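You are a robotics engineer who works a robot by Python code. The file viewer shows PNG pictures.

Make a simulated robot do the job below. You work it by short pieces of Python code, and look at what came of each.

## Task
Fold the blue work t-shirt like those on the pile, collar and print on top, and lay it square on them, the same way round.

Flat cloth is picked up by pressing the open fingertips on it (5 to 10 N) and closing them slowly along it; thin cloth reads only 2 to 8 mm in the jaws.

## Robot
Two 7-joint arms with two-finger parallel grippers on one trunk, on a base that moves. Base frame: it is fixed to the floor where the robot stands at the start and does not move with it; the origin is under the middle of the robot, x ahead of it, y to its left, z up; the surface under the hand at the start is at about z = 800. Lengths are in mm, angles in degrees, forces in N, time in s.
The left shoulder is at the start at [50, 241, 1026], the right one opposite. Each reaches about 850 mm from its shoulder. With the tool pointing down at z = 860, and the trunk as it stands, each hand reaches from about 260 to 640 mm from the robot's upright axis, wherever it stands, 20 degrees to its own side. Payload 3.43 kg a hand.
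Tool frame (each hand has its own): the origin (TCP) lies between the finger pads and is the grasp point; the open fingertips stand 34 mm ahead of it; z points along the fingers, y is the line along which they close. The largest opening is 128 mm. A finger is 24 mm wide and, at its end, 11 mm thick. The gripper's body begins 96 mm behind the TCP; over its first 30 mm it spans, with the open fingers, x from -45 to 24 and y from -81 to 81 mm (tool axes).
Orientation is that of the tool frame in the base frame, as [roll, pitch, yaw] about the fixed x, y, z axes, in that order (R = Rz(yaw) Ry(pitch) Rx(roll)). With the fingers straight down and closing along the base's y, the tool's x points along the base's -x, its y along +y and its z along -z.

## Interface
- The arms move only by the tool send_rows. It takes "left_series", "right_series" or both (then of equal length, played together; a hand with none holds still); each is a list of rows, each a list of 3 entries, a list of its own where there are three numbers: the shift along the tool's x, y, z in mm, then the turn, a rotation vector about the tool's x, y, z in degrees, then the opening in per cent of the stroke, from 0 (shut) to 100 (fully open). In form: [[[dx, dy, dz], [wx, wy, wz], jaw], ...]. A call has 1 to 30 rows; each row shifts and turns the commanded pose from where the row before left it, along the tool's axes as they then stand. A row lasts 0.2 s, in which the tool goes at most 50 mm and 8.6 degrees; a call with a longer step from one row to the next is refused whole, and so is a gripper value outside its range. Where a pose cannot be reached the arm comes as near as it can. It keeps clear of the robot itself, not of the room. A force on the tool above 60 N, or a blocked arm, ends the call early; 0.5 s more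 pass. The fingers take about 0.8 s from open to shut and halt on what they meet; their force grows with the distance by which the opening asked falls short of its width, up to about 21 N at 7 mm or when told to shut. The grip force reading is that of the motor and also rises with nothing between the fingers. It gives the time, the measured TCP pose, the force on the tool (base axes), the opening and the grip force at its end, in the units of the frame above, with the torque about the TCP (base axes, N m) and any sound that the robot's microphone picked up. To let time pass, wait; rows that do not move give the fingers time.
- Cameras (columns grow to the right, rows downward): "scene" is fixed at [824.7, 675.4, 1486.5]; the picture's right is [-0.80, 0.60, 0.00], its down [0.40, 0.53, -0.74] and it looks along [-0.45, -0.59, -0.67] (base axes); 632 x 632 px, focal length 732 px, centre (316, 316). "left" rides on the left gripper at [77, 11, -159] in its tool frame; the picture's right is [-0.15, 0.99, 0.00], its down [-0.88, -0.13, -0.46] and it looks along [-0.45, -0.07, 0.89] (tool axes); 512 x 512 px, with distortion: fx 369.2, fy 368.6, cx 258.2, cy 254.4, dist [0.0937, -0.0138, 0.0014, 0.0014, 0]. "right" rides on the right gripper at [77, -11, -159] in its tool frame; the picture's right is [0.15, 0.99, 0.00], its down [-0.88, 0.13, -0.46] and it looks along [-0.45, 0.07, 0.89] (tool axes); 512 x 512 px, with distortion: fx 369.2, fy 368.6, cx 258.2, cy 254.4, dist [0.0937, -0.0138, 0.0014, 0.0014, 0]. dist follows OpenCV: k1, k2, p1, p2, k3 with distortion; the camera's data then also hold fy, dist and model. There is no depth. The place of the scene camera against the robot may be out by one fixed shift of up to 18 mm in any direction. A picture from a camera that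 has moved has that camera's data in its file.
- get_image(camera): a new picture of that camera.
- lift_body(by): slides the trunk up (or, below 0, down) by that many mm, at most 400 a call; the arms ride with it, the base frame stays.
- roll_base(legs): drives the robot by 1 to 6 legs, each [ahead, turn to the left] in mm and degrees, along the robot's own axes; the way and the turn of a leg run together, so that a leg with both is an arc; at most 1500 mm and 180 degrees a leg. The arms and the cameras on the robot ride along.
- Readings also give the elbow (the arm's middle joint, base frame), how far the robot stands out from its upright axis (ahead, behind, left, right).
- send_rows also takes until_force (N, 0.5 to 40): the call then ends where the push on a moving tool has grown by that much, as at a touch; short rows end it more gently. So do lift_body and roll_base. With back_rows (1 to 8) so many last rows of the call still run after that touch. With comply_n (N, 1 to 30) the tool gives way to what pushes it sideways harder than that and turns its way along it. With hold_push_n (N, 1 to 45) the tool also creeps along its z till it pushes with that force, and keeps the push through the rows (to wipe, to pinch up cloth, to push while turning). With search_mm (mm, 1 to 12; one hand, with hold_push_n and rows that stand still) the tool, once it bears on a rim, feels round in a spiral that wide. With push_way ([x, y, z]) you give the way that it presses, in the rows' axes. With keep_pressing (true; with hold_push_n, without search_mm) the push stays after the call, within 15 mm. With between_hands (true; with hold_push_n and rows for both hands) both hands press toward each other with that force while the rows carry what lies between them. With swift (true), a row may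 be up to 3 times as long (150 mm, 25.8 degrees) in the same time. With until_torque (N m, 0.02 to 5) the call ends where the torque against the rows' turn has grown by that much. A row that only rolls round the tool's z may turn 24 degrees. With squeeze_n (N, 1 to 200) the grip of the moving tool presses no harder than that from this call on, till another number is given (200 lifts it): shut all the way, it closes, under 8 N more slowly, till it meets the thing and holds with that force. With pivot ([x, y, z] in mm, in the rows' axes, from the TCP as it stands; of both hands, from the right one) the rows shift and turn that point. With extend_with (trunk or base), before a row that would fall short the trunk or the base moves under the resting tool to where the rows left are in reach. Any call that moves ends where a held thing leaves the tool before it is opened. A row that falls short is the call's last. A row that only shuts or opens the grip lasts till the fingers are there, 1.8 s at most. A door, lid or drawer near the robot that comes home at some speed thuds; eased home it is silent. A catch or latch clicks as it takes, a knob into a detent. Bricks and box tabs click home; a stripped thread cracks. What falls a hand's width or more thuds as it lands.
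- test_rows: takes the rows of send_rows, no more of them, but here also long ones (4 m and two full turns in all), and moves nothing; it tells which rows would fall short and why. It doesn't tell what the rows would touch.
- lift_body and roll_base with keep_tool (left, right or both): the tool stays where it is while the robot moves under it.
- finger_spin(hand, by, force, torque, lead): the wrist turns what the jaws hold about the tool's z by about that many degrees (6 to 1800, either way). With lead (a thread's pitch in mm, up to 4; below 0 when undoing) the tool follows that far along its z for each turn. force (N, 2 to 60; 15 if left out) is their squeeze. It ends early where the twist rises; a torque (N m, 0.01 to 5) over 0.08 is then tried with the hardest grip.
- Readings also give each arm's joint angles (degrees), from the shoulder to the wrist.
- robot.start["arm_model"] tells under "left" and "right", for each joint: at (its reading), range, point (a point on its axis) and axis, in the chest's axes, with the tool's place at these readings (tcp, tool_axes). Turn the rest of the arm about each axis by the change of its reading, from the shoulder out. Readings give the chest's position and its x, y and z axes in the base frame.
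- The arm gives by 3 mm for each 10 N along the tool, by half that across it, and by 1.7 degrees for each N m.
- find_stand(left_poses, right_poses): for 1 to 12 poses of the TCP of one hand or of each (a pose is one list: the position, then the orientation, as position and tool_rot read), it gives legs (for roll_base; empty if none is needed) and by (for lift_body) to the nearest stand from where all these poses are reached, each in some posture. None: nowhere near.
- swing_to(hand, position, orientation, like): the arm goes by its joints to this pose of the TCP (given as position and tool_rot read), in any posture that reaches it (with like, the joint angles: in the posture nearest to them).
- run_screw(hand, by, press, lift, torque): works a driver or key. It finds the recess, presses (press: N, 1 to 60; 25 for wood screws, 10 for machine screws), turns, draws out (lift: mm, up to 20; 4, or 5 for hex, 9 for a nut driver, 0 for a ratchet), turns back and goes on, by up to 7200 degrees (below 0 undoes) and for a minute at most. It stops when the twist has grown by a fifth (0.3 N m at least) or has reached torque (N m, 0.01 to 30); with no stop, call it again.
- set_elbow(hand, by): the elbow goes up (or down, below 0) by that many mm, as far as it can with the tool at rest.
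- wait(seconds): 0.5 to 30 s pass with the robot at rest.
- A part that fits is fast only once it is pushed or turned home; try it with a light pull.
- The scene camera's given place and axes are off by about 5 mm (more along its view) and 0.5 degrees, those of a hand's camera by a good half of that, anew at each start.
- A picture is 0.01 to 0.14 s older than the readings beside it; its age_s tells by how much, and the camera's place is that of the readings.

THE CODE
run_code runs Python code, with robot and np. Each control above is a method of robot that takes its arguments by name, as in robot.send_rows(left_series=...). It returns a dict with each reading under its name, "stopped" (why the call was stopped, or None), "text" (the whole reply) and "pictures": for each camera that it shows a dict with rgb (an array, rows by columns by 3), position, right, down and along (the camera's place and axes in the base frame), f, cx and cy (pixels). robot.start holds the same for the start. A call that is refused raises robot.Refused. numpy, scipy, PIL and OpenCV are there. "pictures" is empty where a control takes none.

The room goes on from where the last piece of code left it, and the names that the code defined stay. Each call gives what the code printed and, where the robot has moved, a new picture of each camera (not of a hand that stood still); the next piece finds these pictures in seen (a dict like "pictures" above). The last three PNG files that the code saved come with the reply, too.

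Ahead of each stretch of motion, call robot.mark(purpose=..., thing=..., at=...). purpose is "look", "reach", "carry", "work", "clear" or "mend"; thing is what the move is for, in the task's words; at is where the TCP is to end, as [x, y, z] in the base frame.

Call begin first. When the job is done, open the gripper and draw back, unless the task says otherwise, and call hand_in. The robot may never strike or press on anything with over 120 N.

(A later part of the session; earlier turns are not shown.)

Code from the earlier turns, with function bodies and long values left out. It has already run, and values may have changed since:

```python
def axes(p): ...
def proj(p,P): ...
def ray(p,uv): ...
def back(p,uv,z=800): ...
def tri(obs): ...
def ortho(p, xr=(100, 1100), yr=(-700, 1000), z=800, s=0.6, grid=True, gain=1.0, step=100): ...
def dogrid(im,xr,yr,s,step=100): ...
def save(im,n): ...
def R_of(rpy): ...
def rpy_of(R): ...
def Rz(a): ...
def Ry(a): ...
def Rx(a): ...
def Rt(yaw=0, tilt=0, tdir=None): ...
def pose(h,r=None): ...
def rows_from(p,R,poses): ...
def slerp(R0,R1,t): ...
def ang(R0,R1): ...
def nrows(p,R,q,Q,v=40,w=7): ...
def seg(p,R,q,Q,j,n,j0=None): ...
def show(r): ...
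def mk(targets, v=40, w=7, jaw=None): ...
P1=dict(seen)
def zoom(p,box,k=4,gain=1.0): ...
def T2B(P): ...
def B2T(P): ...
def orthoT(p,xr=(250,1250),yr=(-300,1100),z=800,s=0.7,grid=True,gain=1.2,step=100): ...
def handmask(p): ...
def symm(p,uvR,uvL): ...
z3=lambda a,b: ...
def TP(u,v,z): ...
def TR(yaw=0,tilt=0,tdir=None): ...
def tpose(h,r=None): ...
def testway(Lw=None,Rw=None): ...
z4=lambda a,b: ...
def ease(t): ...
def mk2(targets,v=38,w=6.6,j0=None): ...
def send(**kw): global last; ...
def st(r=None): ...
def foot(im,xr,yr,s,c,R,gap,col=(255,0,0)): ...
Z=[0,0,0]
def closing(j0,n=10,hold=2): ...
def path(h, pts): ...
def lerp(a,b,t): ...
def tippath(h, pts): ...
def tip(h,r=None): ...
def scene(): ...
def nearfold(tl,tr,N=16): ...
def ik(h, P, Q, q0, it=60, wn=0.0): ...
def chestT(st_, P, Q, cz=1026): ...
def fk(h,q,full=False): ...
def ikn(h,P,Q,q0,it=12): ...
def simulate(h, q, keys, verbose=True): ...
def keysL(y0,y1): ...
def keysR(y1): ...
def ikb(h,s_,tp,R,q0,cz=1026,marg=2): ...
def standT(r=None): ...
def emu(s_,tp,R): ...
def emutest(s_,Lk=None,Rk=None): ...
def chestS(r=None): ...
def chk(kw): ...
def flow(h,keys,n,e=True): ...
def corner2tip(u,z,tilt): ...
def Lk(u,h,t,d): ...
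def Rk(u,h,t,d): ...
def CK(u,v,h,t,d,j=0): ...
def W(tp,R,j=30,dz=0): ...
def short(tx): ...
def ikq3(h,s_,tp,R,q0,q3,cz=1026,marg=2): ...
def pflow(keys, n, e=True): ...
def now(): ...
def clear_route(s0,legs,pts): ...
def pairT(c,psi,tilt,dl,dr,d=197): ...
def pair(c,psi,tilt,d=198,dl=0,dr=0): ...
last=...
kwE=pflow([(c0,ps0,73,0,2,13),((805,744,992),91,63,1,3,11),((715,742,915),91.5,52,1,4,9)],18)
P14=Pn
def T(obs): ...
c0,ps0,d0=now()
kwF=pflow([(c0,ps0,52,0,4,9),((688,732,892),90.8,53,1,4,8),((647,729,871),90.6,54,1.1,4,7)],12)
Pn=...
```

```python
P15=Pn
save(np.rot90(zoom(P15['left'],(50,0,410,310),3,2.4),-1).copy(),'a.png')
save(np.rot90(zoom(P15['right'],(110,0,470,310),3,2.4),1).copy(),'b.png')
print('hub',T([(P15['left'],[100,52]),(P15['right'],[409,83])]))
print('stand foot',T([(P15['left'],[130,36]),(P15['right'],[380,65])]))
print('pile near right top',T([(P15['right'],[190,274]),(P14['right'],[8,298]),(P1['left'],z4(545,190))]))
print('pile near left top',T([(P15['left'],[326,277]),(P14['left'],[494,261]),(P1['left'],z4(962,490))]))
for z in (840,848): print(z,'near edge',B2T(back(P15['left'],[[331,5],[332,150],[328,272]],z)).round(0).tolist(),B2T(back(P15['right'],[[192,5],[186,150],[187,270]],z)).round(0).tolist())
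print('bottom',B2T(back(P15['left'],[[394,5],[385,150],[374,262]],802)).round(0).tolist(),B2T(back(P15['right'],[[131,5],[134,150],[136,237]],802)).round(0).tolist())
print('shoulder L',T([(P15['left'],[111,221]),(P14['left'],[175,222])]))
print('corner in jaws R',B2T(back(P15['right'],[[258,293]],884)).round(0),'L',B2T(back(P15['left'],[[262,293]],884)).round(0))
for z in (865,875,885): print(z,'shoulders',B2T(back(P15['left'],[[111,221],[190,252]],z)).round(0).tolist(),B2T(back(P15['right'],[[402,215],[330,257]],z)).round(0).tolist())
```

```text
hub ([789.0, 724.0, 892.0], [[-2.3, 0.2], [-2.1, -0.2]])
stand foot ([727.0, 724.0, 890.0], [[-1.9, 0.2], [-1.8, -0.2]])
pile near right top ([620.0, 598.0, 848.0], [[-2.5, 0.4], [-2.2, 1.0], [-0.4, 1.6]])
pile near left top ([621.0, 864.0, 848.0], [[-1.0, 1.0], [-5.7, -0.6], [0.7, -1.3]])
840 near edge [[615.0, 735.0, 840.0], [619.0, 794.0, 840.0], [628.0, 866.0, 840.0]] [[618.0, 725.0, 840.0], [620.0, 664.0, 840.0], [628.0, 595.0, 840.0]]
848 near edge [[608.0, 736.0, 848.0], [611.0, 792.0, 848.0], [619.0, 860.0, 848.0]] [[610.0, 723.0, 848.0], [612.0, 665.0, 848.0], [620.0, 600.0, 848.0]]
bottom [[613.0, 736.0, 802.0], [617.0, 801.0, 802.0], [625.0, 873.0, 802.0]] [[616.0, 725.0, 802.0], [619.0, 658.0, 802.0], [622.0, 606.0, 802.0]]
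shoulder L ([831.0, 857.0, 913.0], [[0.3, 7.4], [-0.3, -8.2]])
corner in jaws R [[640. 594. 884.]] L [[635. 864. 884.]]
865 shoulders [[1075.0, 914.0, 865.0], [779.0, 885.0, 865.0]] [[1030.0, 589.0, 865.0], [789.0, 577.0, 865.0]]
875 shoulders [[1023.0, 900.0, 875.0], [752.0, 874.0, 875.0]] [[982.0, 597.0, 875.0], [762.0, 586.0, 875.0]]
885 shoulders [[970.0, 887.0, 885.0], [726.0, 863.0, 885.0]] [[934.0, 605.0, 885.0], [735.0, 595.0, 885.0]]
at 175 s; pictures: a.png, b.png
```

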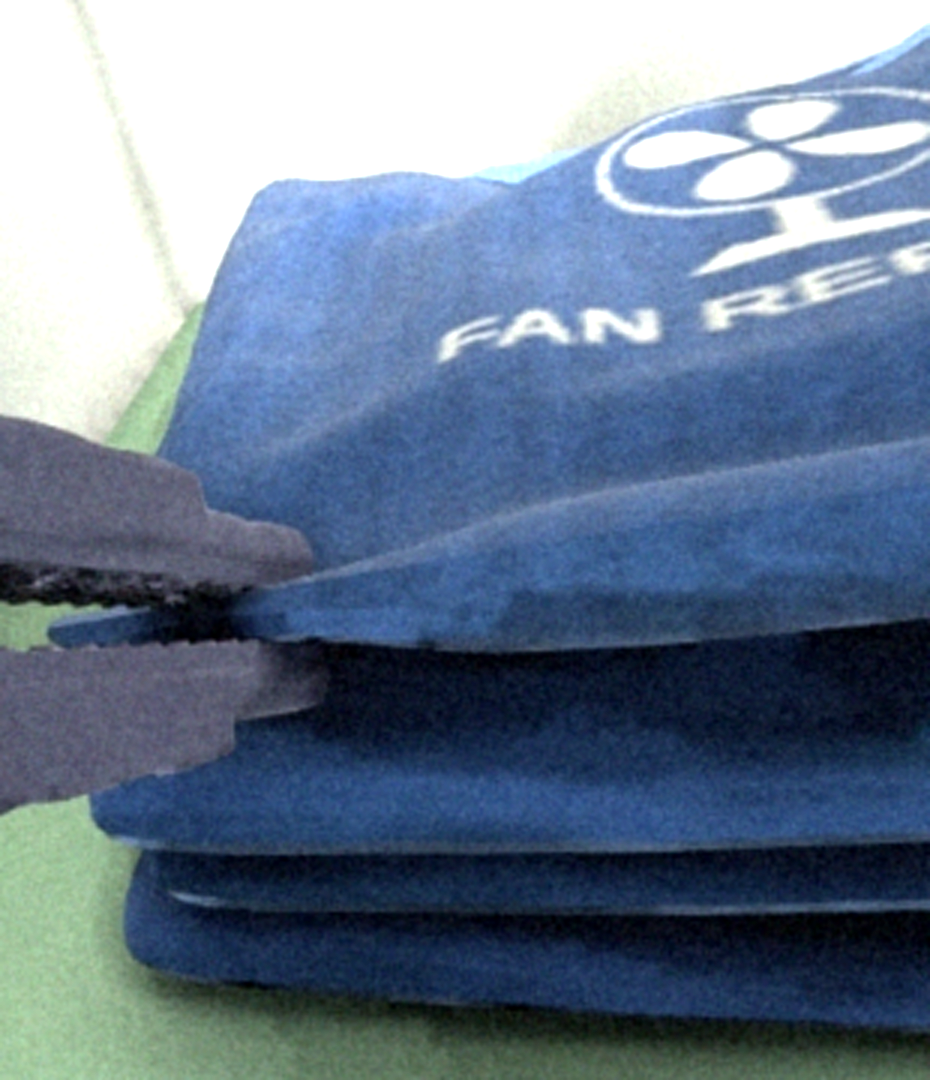

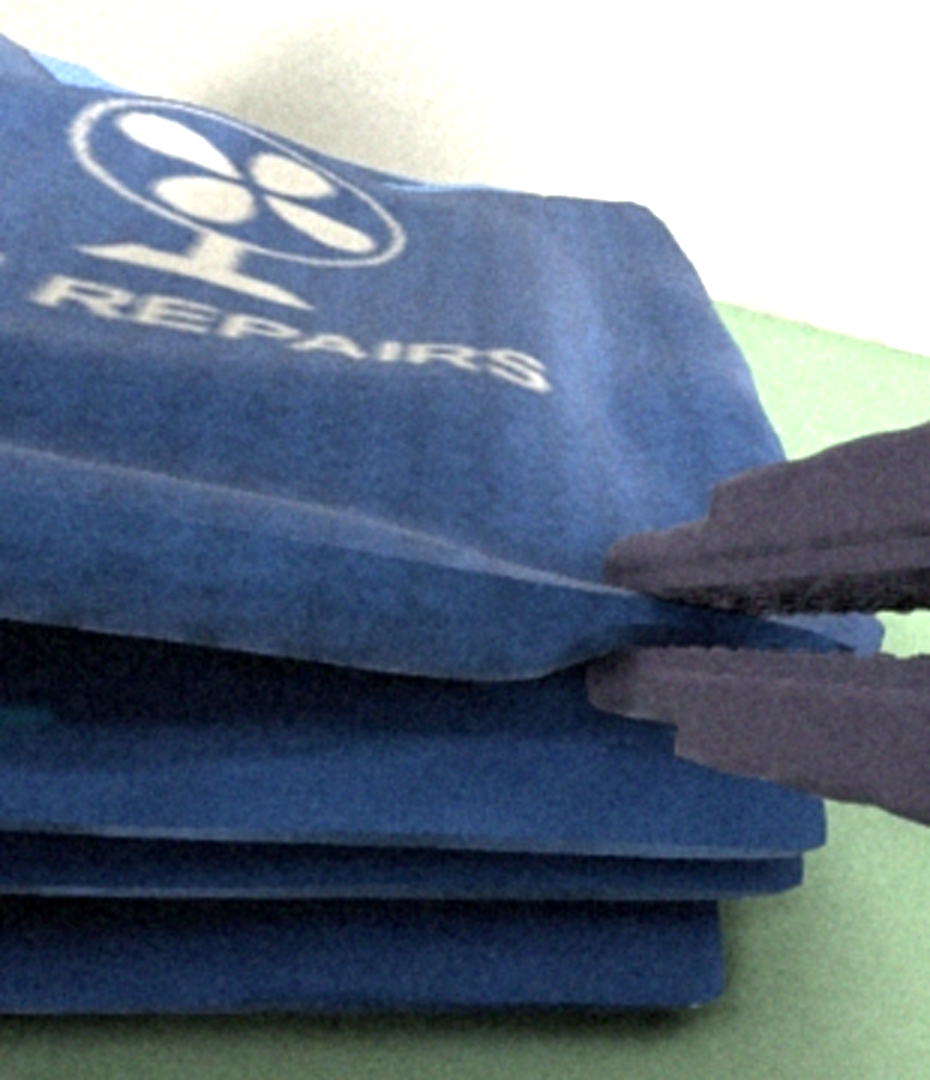

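```python
aL,aR=tip('left'),tip('right'); QL,QR=pose('left')[1],pose('right')[1]
robot.mark(purpose="clear",thing="the blue work t-shirt (on the pile)",at=TP(580,640,1090).tolist())
send(left_series=[[Z,Z,19]]*2,right_series=[[Z,Z,19]]*2)
kw=dict(left_series=flow('left',[(aL+[-22,0,1],QL,19,1),(aL+[-48,0,8],QL,19,1)],6),right_series=flow('right',[(aR+[-22,-2,1],QR,19,1),(aR+[-48,-6,8],QR,19,1)],6))
if chk(kw):
    send(**kw)
    kw2=dict(left_series=flow('left',[((598,835,920),TR(90,50,0)@Ry(4),40,4),((600,850,975),TR(90,46,0)@Ry(2),100,8)],16),
             right_series=flow('right',[((592,612,930),TR(-84,47,5),40,3),((600,625,1080),TR(8,16,12),100,12)],16,e=False))
    chk(kw2)
    q=np.array(last['left_joint angles'])
    print(ikq3('left',chestS(),(600,850,975),Rt(90,46,0)@Ry(2),q,5,1196))
```

```text
t 176.3 stopped None base [79.8, 497.8, 21.9] chest z 1196.0
  left [619.  829.6 891.6] z [ 0.81 -0.06 -0.58] y [-0.58 -0.01 -0.81] F [ 0.6 -1.4  2.5] gap 23.2 gf 0.1 q [-4.7, 15.1, 7.3, 123.8, 28.0, -66.1, 81.8] elb [160. 802. 897.]
  right [620.3 625.9 892. ] z [ 0.81  0.13 -0.58] y [0.58 0.   0.81] F [ 0.6 -1.2  6.3] gap 23.9 gf 0.0 q [93.3, -12.0, -124.4, 100.6, -142.0, 86.4, 46.7] elb [ 547.  379. 1202.]
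left_series 6 max step 10.3 0.1
right_series 6 max step 10.3 0.1
every row is in reach
t 178.1 stopped None base [79.7, 497.8, 21.9] chest z 1195.9
  left [570.7 830.5 899.5] z [ 0.81 -0.06 -0.59] y [-0.59 -0.01 -0.81] F [-0.8 -0.5  0.5] gap 24.0 gf 0.1 q [-13.4, 16.0, 12.2, 132.4, 31.7, -67.2, 81.6] elb [115. 800. 903.]
  right [572.5 619.4 898.1] z [ 0.8   0.13 -0.58] y [0.59 0.   0.81] F [ 0.5 -0.8  2.3] gap 24.8 gf 0.1 q [92.7, -14.5, -122.6, 106.9, -140.4, 94.0, 50.9] elb [ 541.  392. 1199.]
left_series 16 max step 8.5 0.9
right_series 16 max step 18.8 7.4
every row is in reach
(array([  5.39955025,  47.81450518,   5.32469765, 135.72825317,
        46.99374109, -83.18363517, 111.2859946 ]), np.float64(4.5611350035685733e-05), array([177.55709886, 954.97239563, 991.89045777]))
at 178 s; pictures: scene, right, left
```

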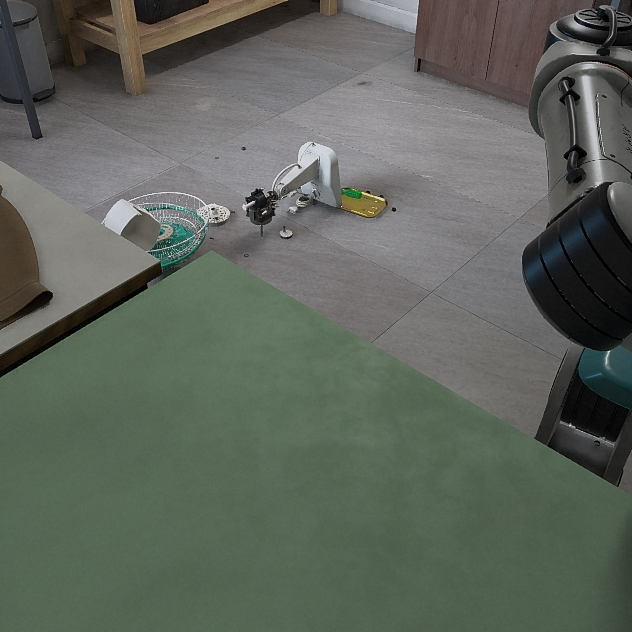

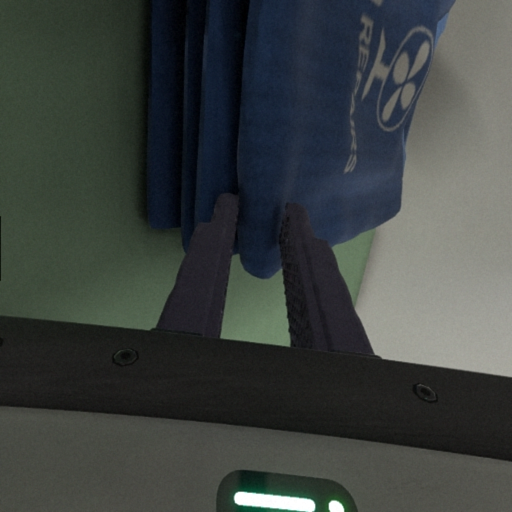

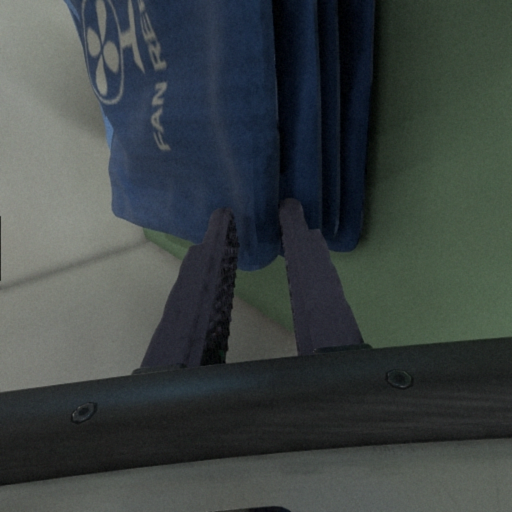

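```python
kw2=dict(right_series=flow('right',[((588,606,945),TR(-84,46,5),22,3),((595,622,1090),TR(10,17,14),100,12)],16,e=False))
if chk(kw2):
    send(**kw2)
    Pn={c:robot.get_image(camera=c)['pictures'][c] for c in ('left','right')}; P16=Pn
    save(orthoT(Pn['right'],(540,1040),(500,980),872,1.9,gain=1.9,step=50),'a.png')
```

```text
right_series 16 max step 25.4 7.5
every row is in reach
t 182.3 stopped None base [79.8, 497.8, 21.9] chest z 1197.2
  left [571.  830.4 899.3] z [ 0.81 -0.06 -0.59] y [-0.59 -0.01 -0.81] F [-1.1 -0.8  0.1] gap 24.0 gf 0.0 q [-13.5, 15.9, 12.1, 132.2, 31.7, -66.9, 81.5] elb [115. 799. 904.]
  right [ 586.5  620.5 1122.7] z [ 0.28  0.07 -0.96] y [-0.18  0.98  0.02] F [ 0.9 -1.1 -0.2] gap 127.7 gf 0.1 q [115.5, 2.2, -89.7, 88.7, -81.2, 89.7, -93.2] elb [ 540.  304. 1331.]
at 182 s; pictures: scene, right, a.png
```

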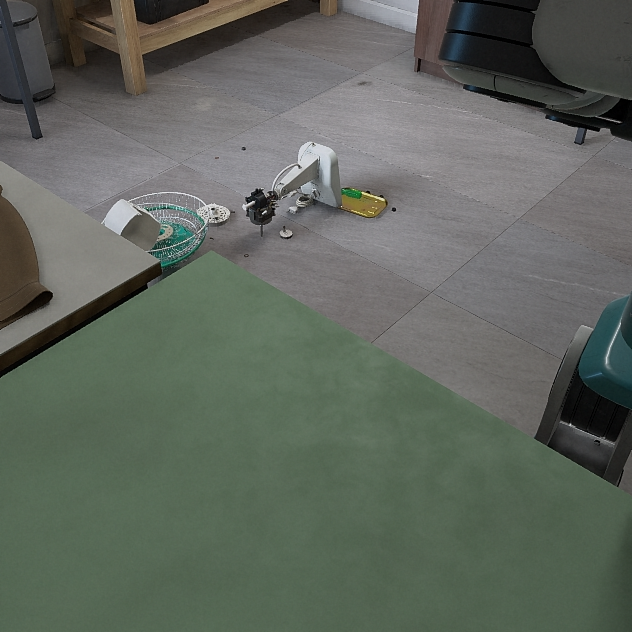

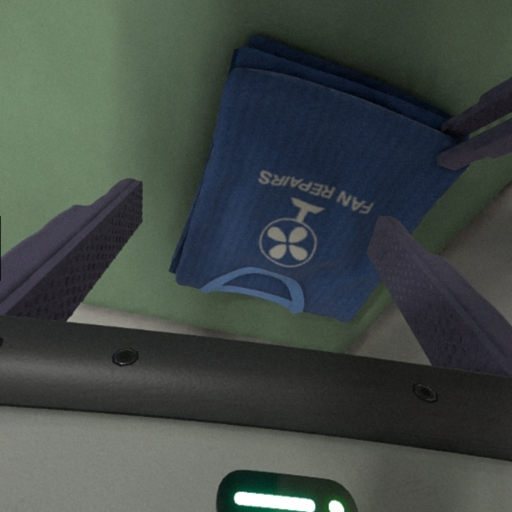

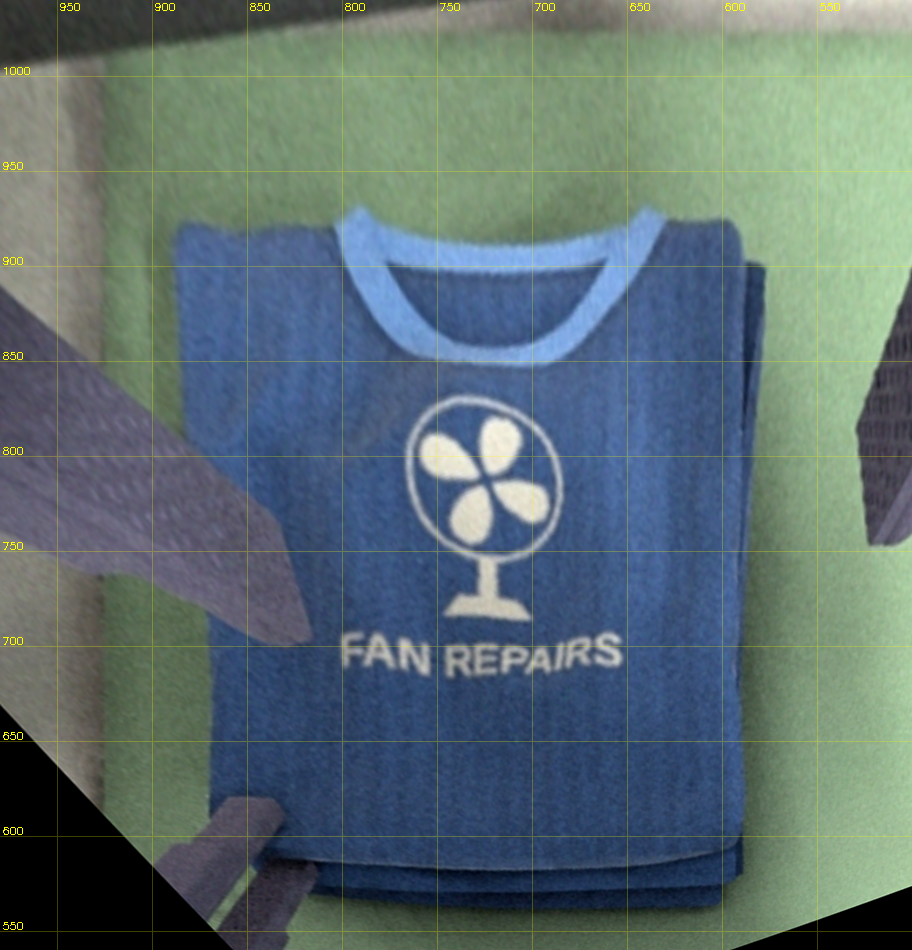

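```python
save(zoom(P16['right'],(150,20,490,340),3,2.3),'a.png')
save(np.rot90(zoom(P16['left'],(50,0,410,310),3,2.4),-1).copy(),'b.png')
save(orthoT(P16['right'],(540,1000),(520,960),845,2.1,gain=2.4,step=50),'c.png')
print('cam',B2T(P16['right']['position']).round(0),B2T(P16['left']['position']).round(0))
print('hub',T([(P16['left'],[103,50]),(P16['right'],[288,242])]))
print('bottom near edge now',B2T(back(P16['left'],[[375,5],[368,150],[361,245]],802)).round(0).tolist(),B2T(back(P16['right'],[[254,35],[350,70],[440,112]],802)).round(0).tolist())
```

```text
cam [ 472.  586. 1253.] [433. 762. 987.]
hub ([773.0, 720.0, 886.0], [[0.0, -0.0], [0.0, -0.0]])
bottom near edge now [[582.0, 733.0, 802.0], [587.0, 804.0, 802.0], [594.0, 868.0, 802.0]] [[581.0, 607.0, 802.0], [579.0, 719.0, 802.0], [589.0, 842.0, 802.0]]
at 182 s; pictures: a.png, b.png, c.png
```

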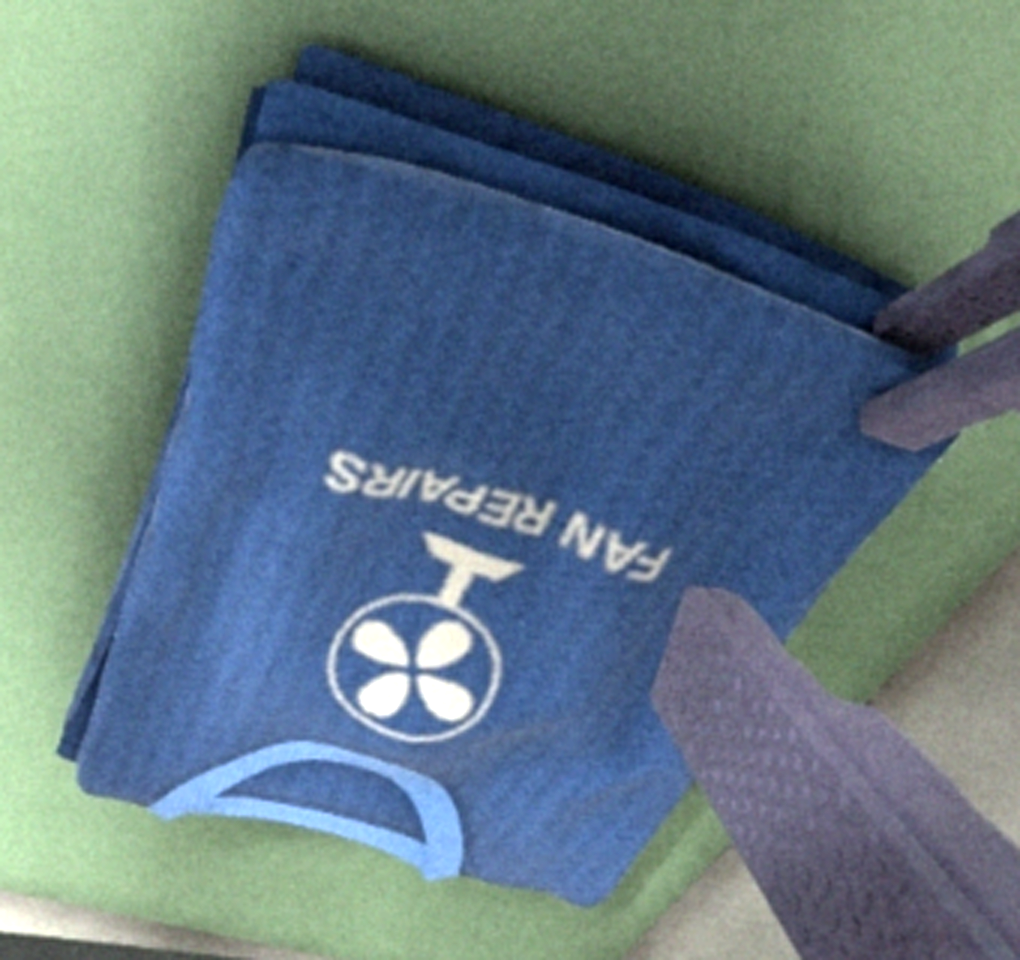

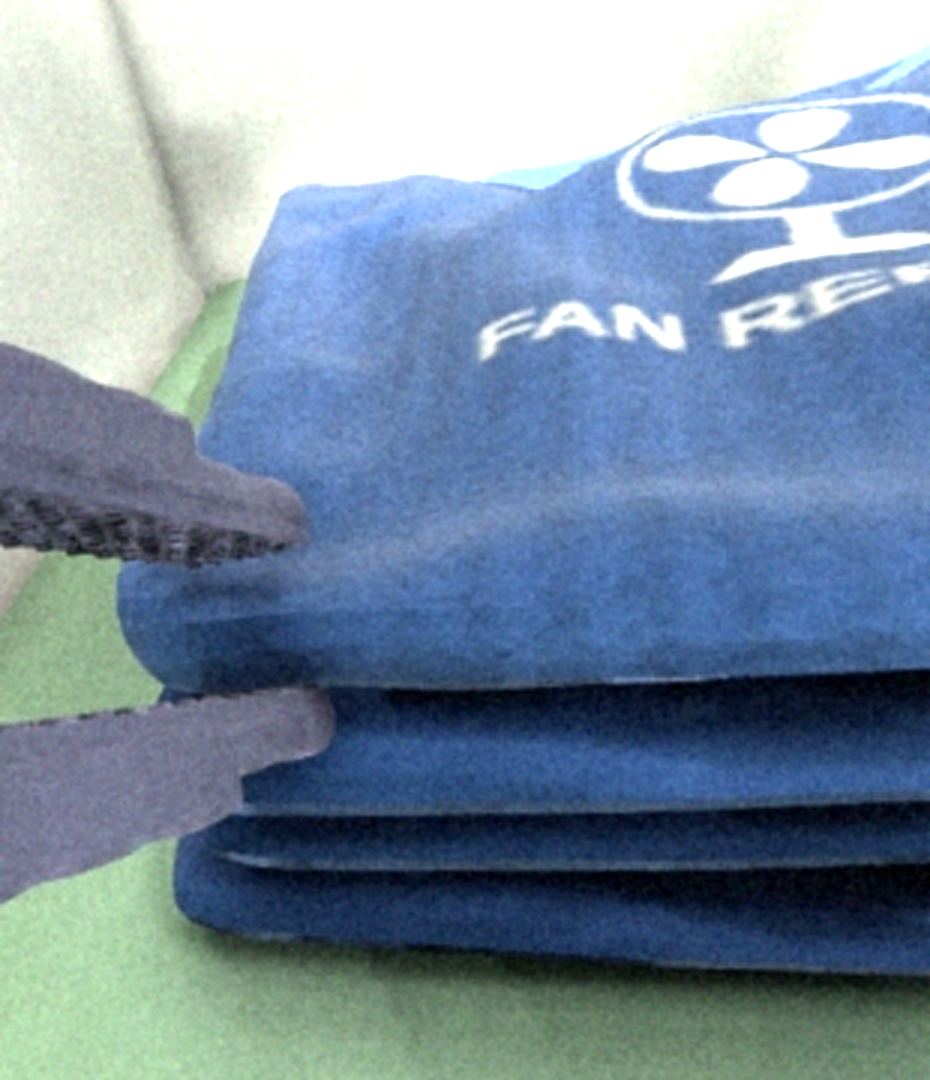

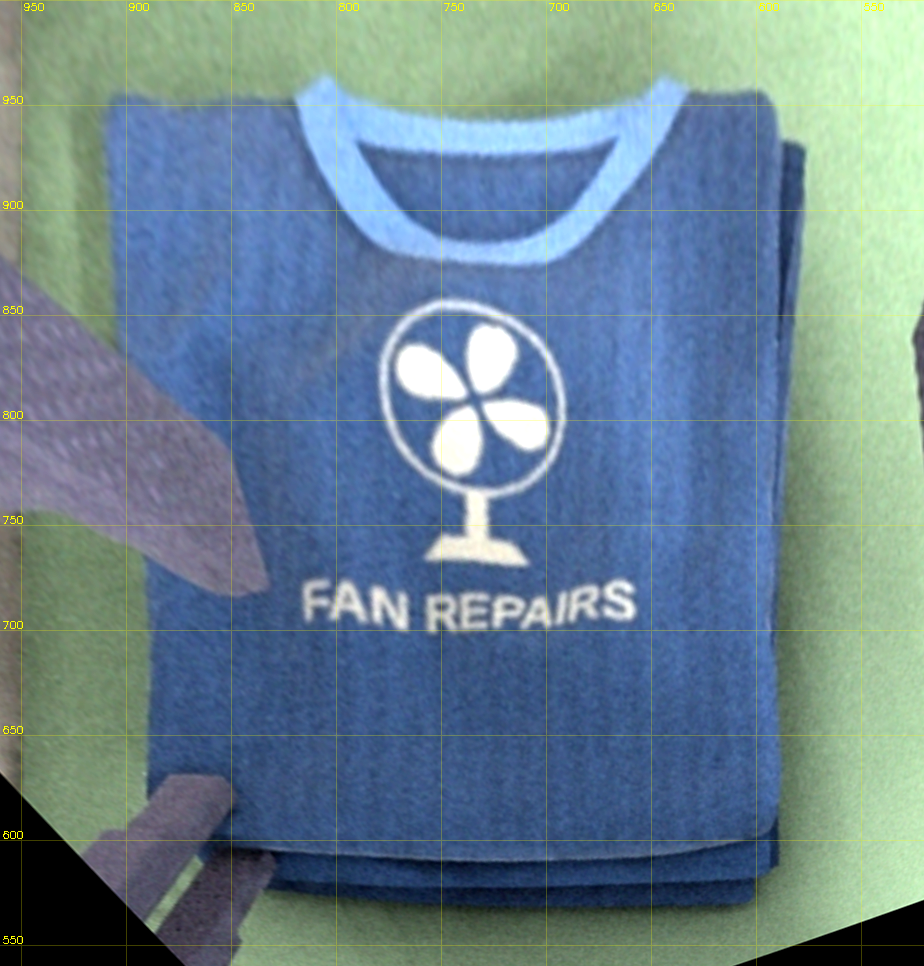

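```python
robot.mark(purpose="clear",thing="the blue work t-shirt (on the pile)",at=TP(433,805,899).tolist())
last=robot.roll_base(legs=[[-140,0]]); st()
send(left_series=[[Z,Z,100]]*2)
P17={c:robot.get_image(camera=c)['pictures'][c] for c in ('left','right')}
save(orthoT(P17['right'],(520,1000),(520,960),868,2.0,gain=2.2,step=50),'a.png')
save(np.rot90(zoom(P17['left'],(60,0,420,310),3,2.4),-1).copy(),'b.png')
save(zoom(P17['right'],(150,80,450,360),3,2.2),'c.png')
```

```text
t 183.9 stopped None base [-49.6, 449.2, 21.6] chest z 1197.2
  left [432.6 804.7 899.6] z [ 0.81 -0.06 -0.59] y [-0.59 -0.01 -0.81] F [-2.  -0.7  0.1] gap 24.0 gf 0.0 q [-13.5, 15.9, 12.1, 132.1, 31.7, -66.9, 81.5] elb [-24. 775. 904.]
  right [ 447.6  594.7 1122.8] z [ 0.28  0.07 -0.96] y [-0.18  0.98  0.02] F [ 0.1 -0.7  0.6] gap 127.7 gf 0.0 q [115.5, 2.2, -89.7, 88.8, -81.2, 89.7, -93.1] elb [ 401.  279. 1331.]
t 185.3 stopped None base [-50.0, 449.0, 21.6] chest z 1197.2
  left [432.3 804.7 899.3] z [ 0.81 -0.06 -0.59] y [-0.59 -0.01 -0.81] F [-2.2 -0.7  0.2] gap 127.9 gf 0.0 q [-13.5, 15.9, 12.1, 132.1, 31.7, -66.9, 81.5] elb [-24. 775. 904.]
  right [ 447.4  594.7 1122.6] z [ 0.28  0.07 -0.96] y [-0.18  0.98  0.02] F [0.9 0.5 0.4] gap 127.7 gf 0.1 q [115.5, 2.2, -89.7, 88.8, -81.2, 89.7, -93.1] elb [ 401.  279. 1331.]
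at 185 s; pictures: scene, right, left, a.png, b.png, c.png
```

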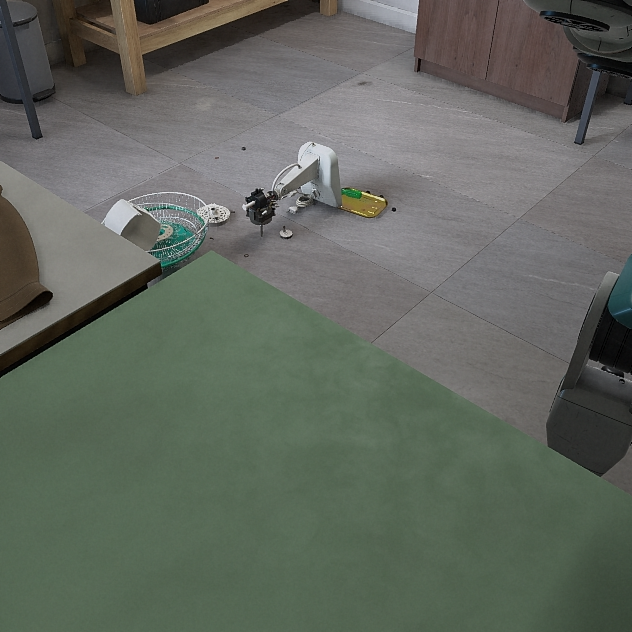

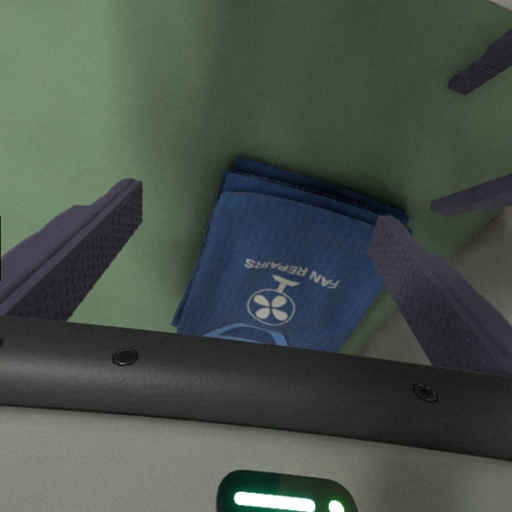

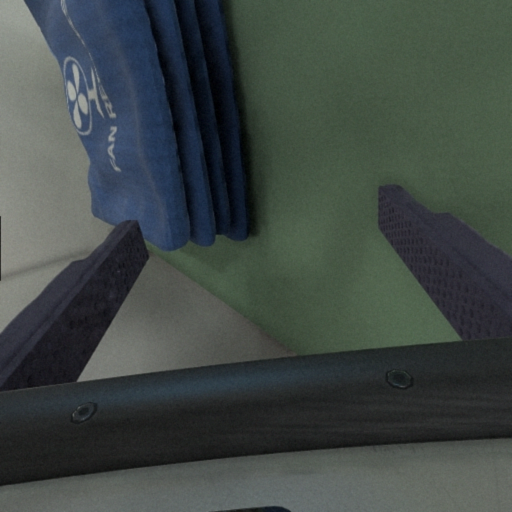

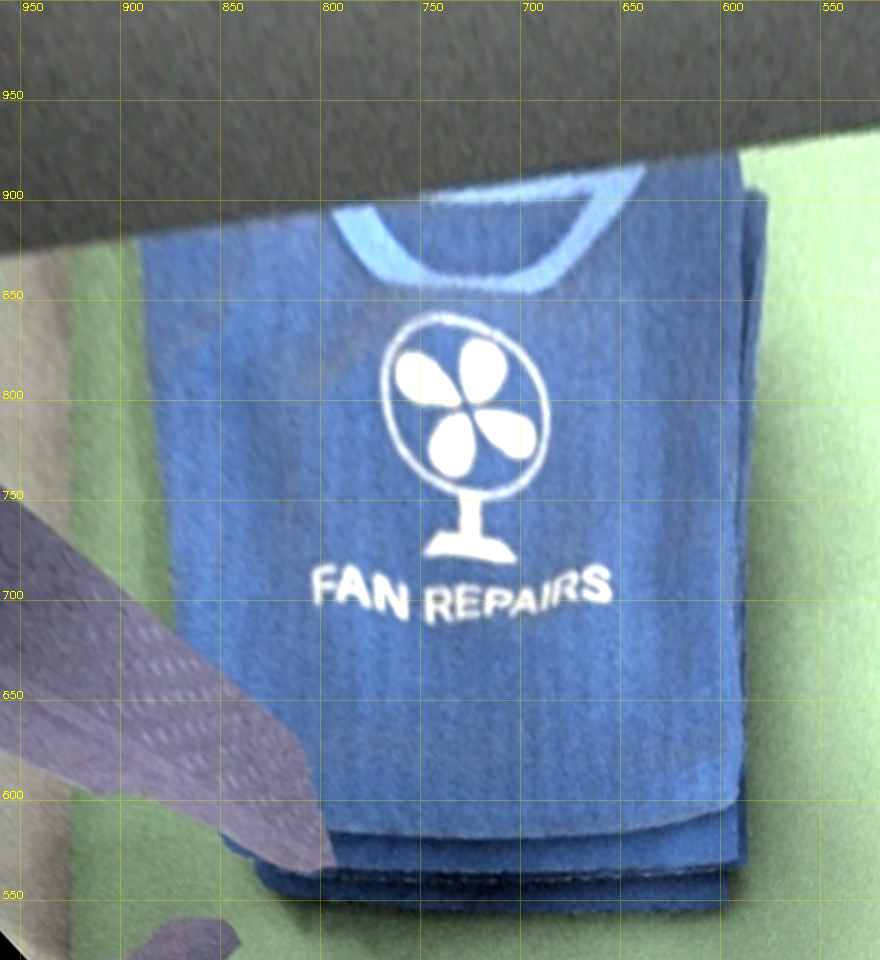

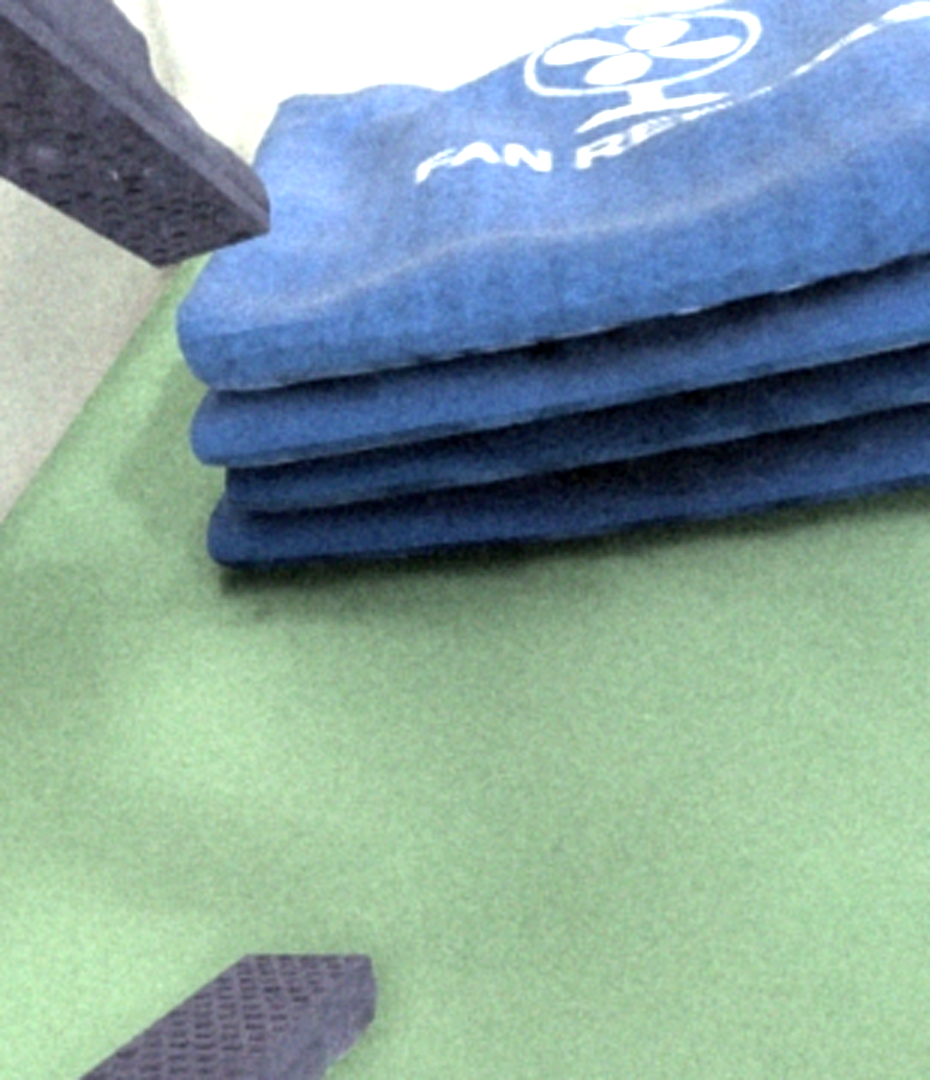

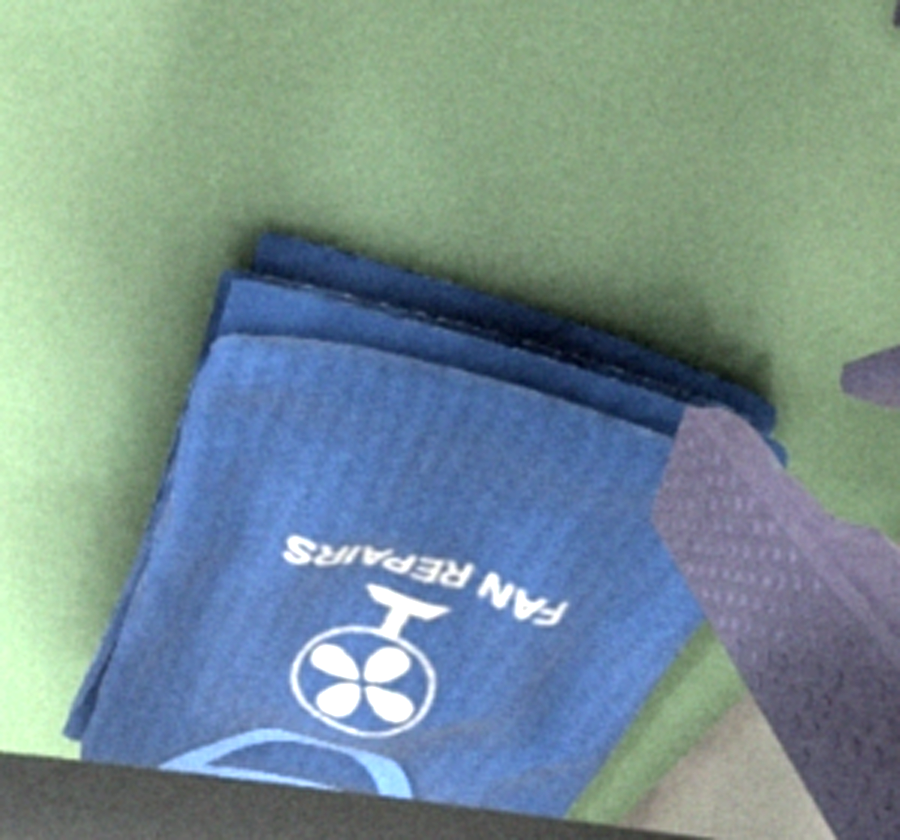

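```python
print('bottom near edge',B2T(back(P17['right'],[[239,158],[320,184],[405,213]],802)).round(0).tolist(),B2T(back(P17['left'],[[222,5],[243,130],[247,234]],802)).round(0).tolist())
print('first look',B2T(back(P1['left'],[z4(555,142),z4(750,280),z4(945,438)],802)).round(0).tolist())
print('hub',T([(P17['left'],[77,97]),(P17['right'],[271,307])]))
print('left shoulder',T([(P17['left'],[92,211]),(P16['left'],[112,214]),(P16['right'],[348,321])]))
print('hem corner',T([(P17['right'],[172,324]),(P16['right'],[169,271])]))
print('pile top near left',T([(P17['left'],[211,243]),(P17['right'],[411,231])]))
print('pile top near right',T([(P17['right'],[227,174]),(P16['right'],[240,48])]))
```

```text
bottom near edge [[585.0, 606.0, 802.0], [586.0, 726.0, 802.0], [592.0, 866.0, 802.0]] [[587.0, 675.0, 802.0], [583.0, 765.0, 802.0], [605.0, 868.0, 802.0]]
first look [[618.0, 611.0, 802.0], [617.0, 728.0, 802.0], [626.0, 880.0, 802.0]]
hub ([772.0, 719.0, 887.0], [[-0.2, 0.4], [-0.2, -0.2]])
left shoulder ([894.0, 870.0, 893.0], [[-0.3, 2.0], [0.2, -2.4], [-0.1, -0.1]])
hem corner ([915.0, 579.0, 858.0], [[-0.4, 0.0], [0.5, -0.0]])
pile top near left ([587.0, 857.0, 852.0], [[-0.2, 0.4], [-0.3, -0.2]])
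pile top near right ([585.0, 594.0, 848.0], [[0.7, 0.1], [-0.9, -0.2]])
at 185 s; pictures: none, as the robot has not moved
```

Request:
hand_in()

```text
Handed in.
```

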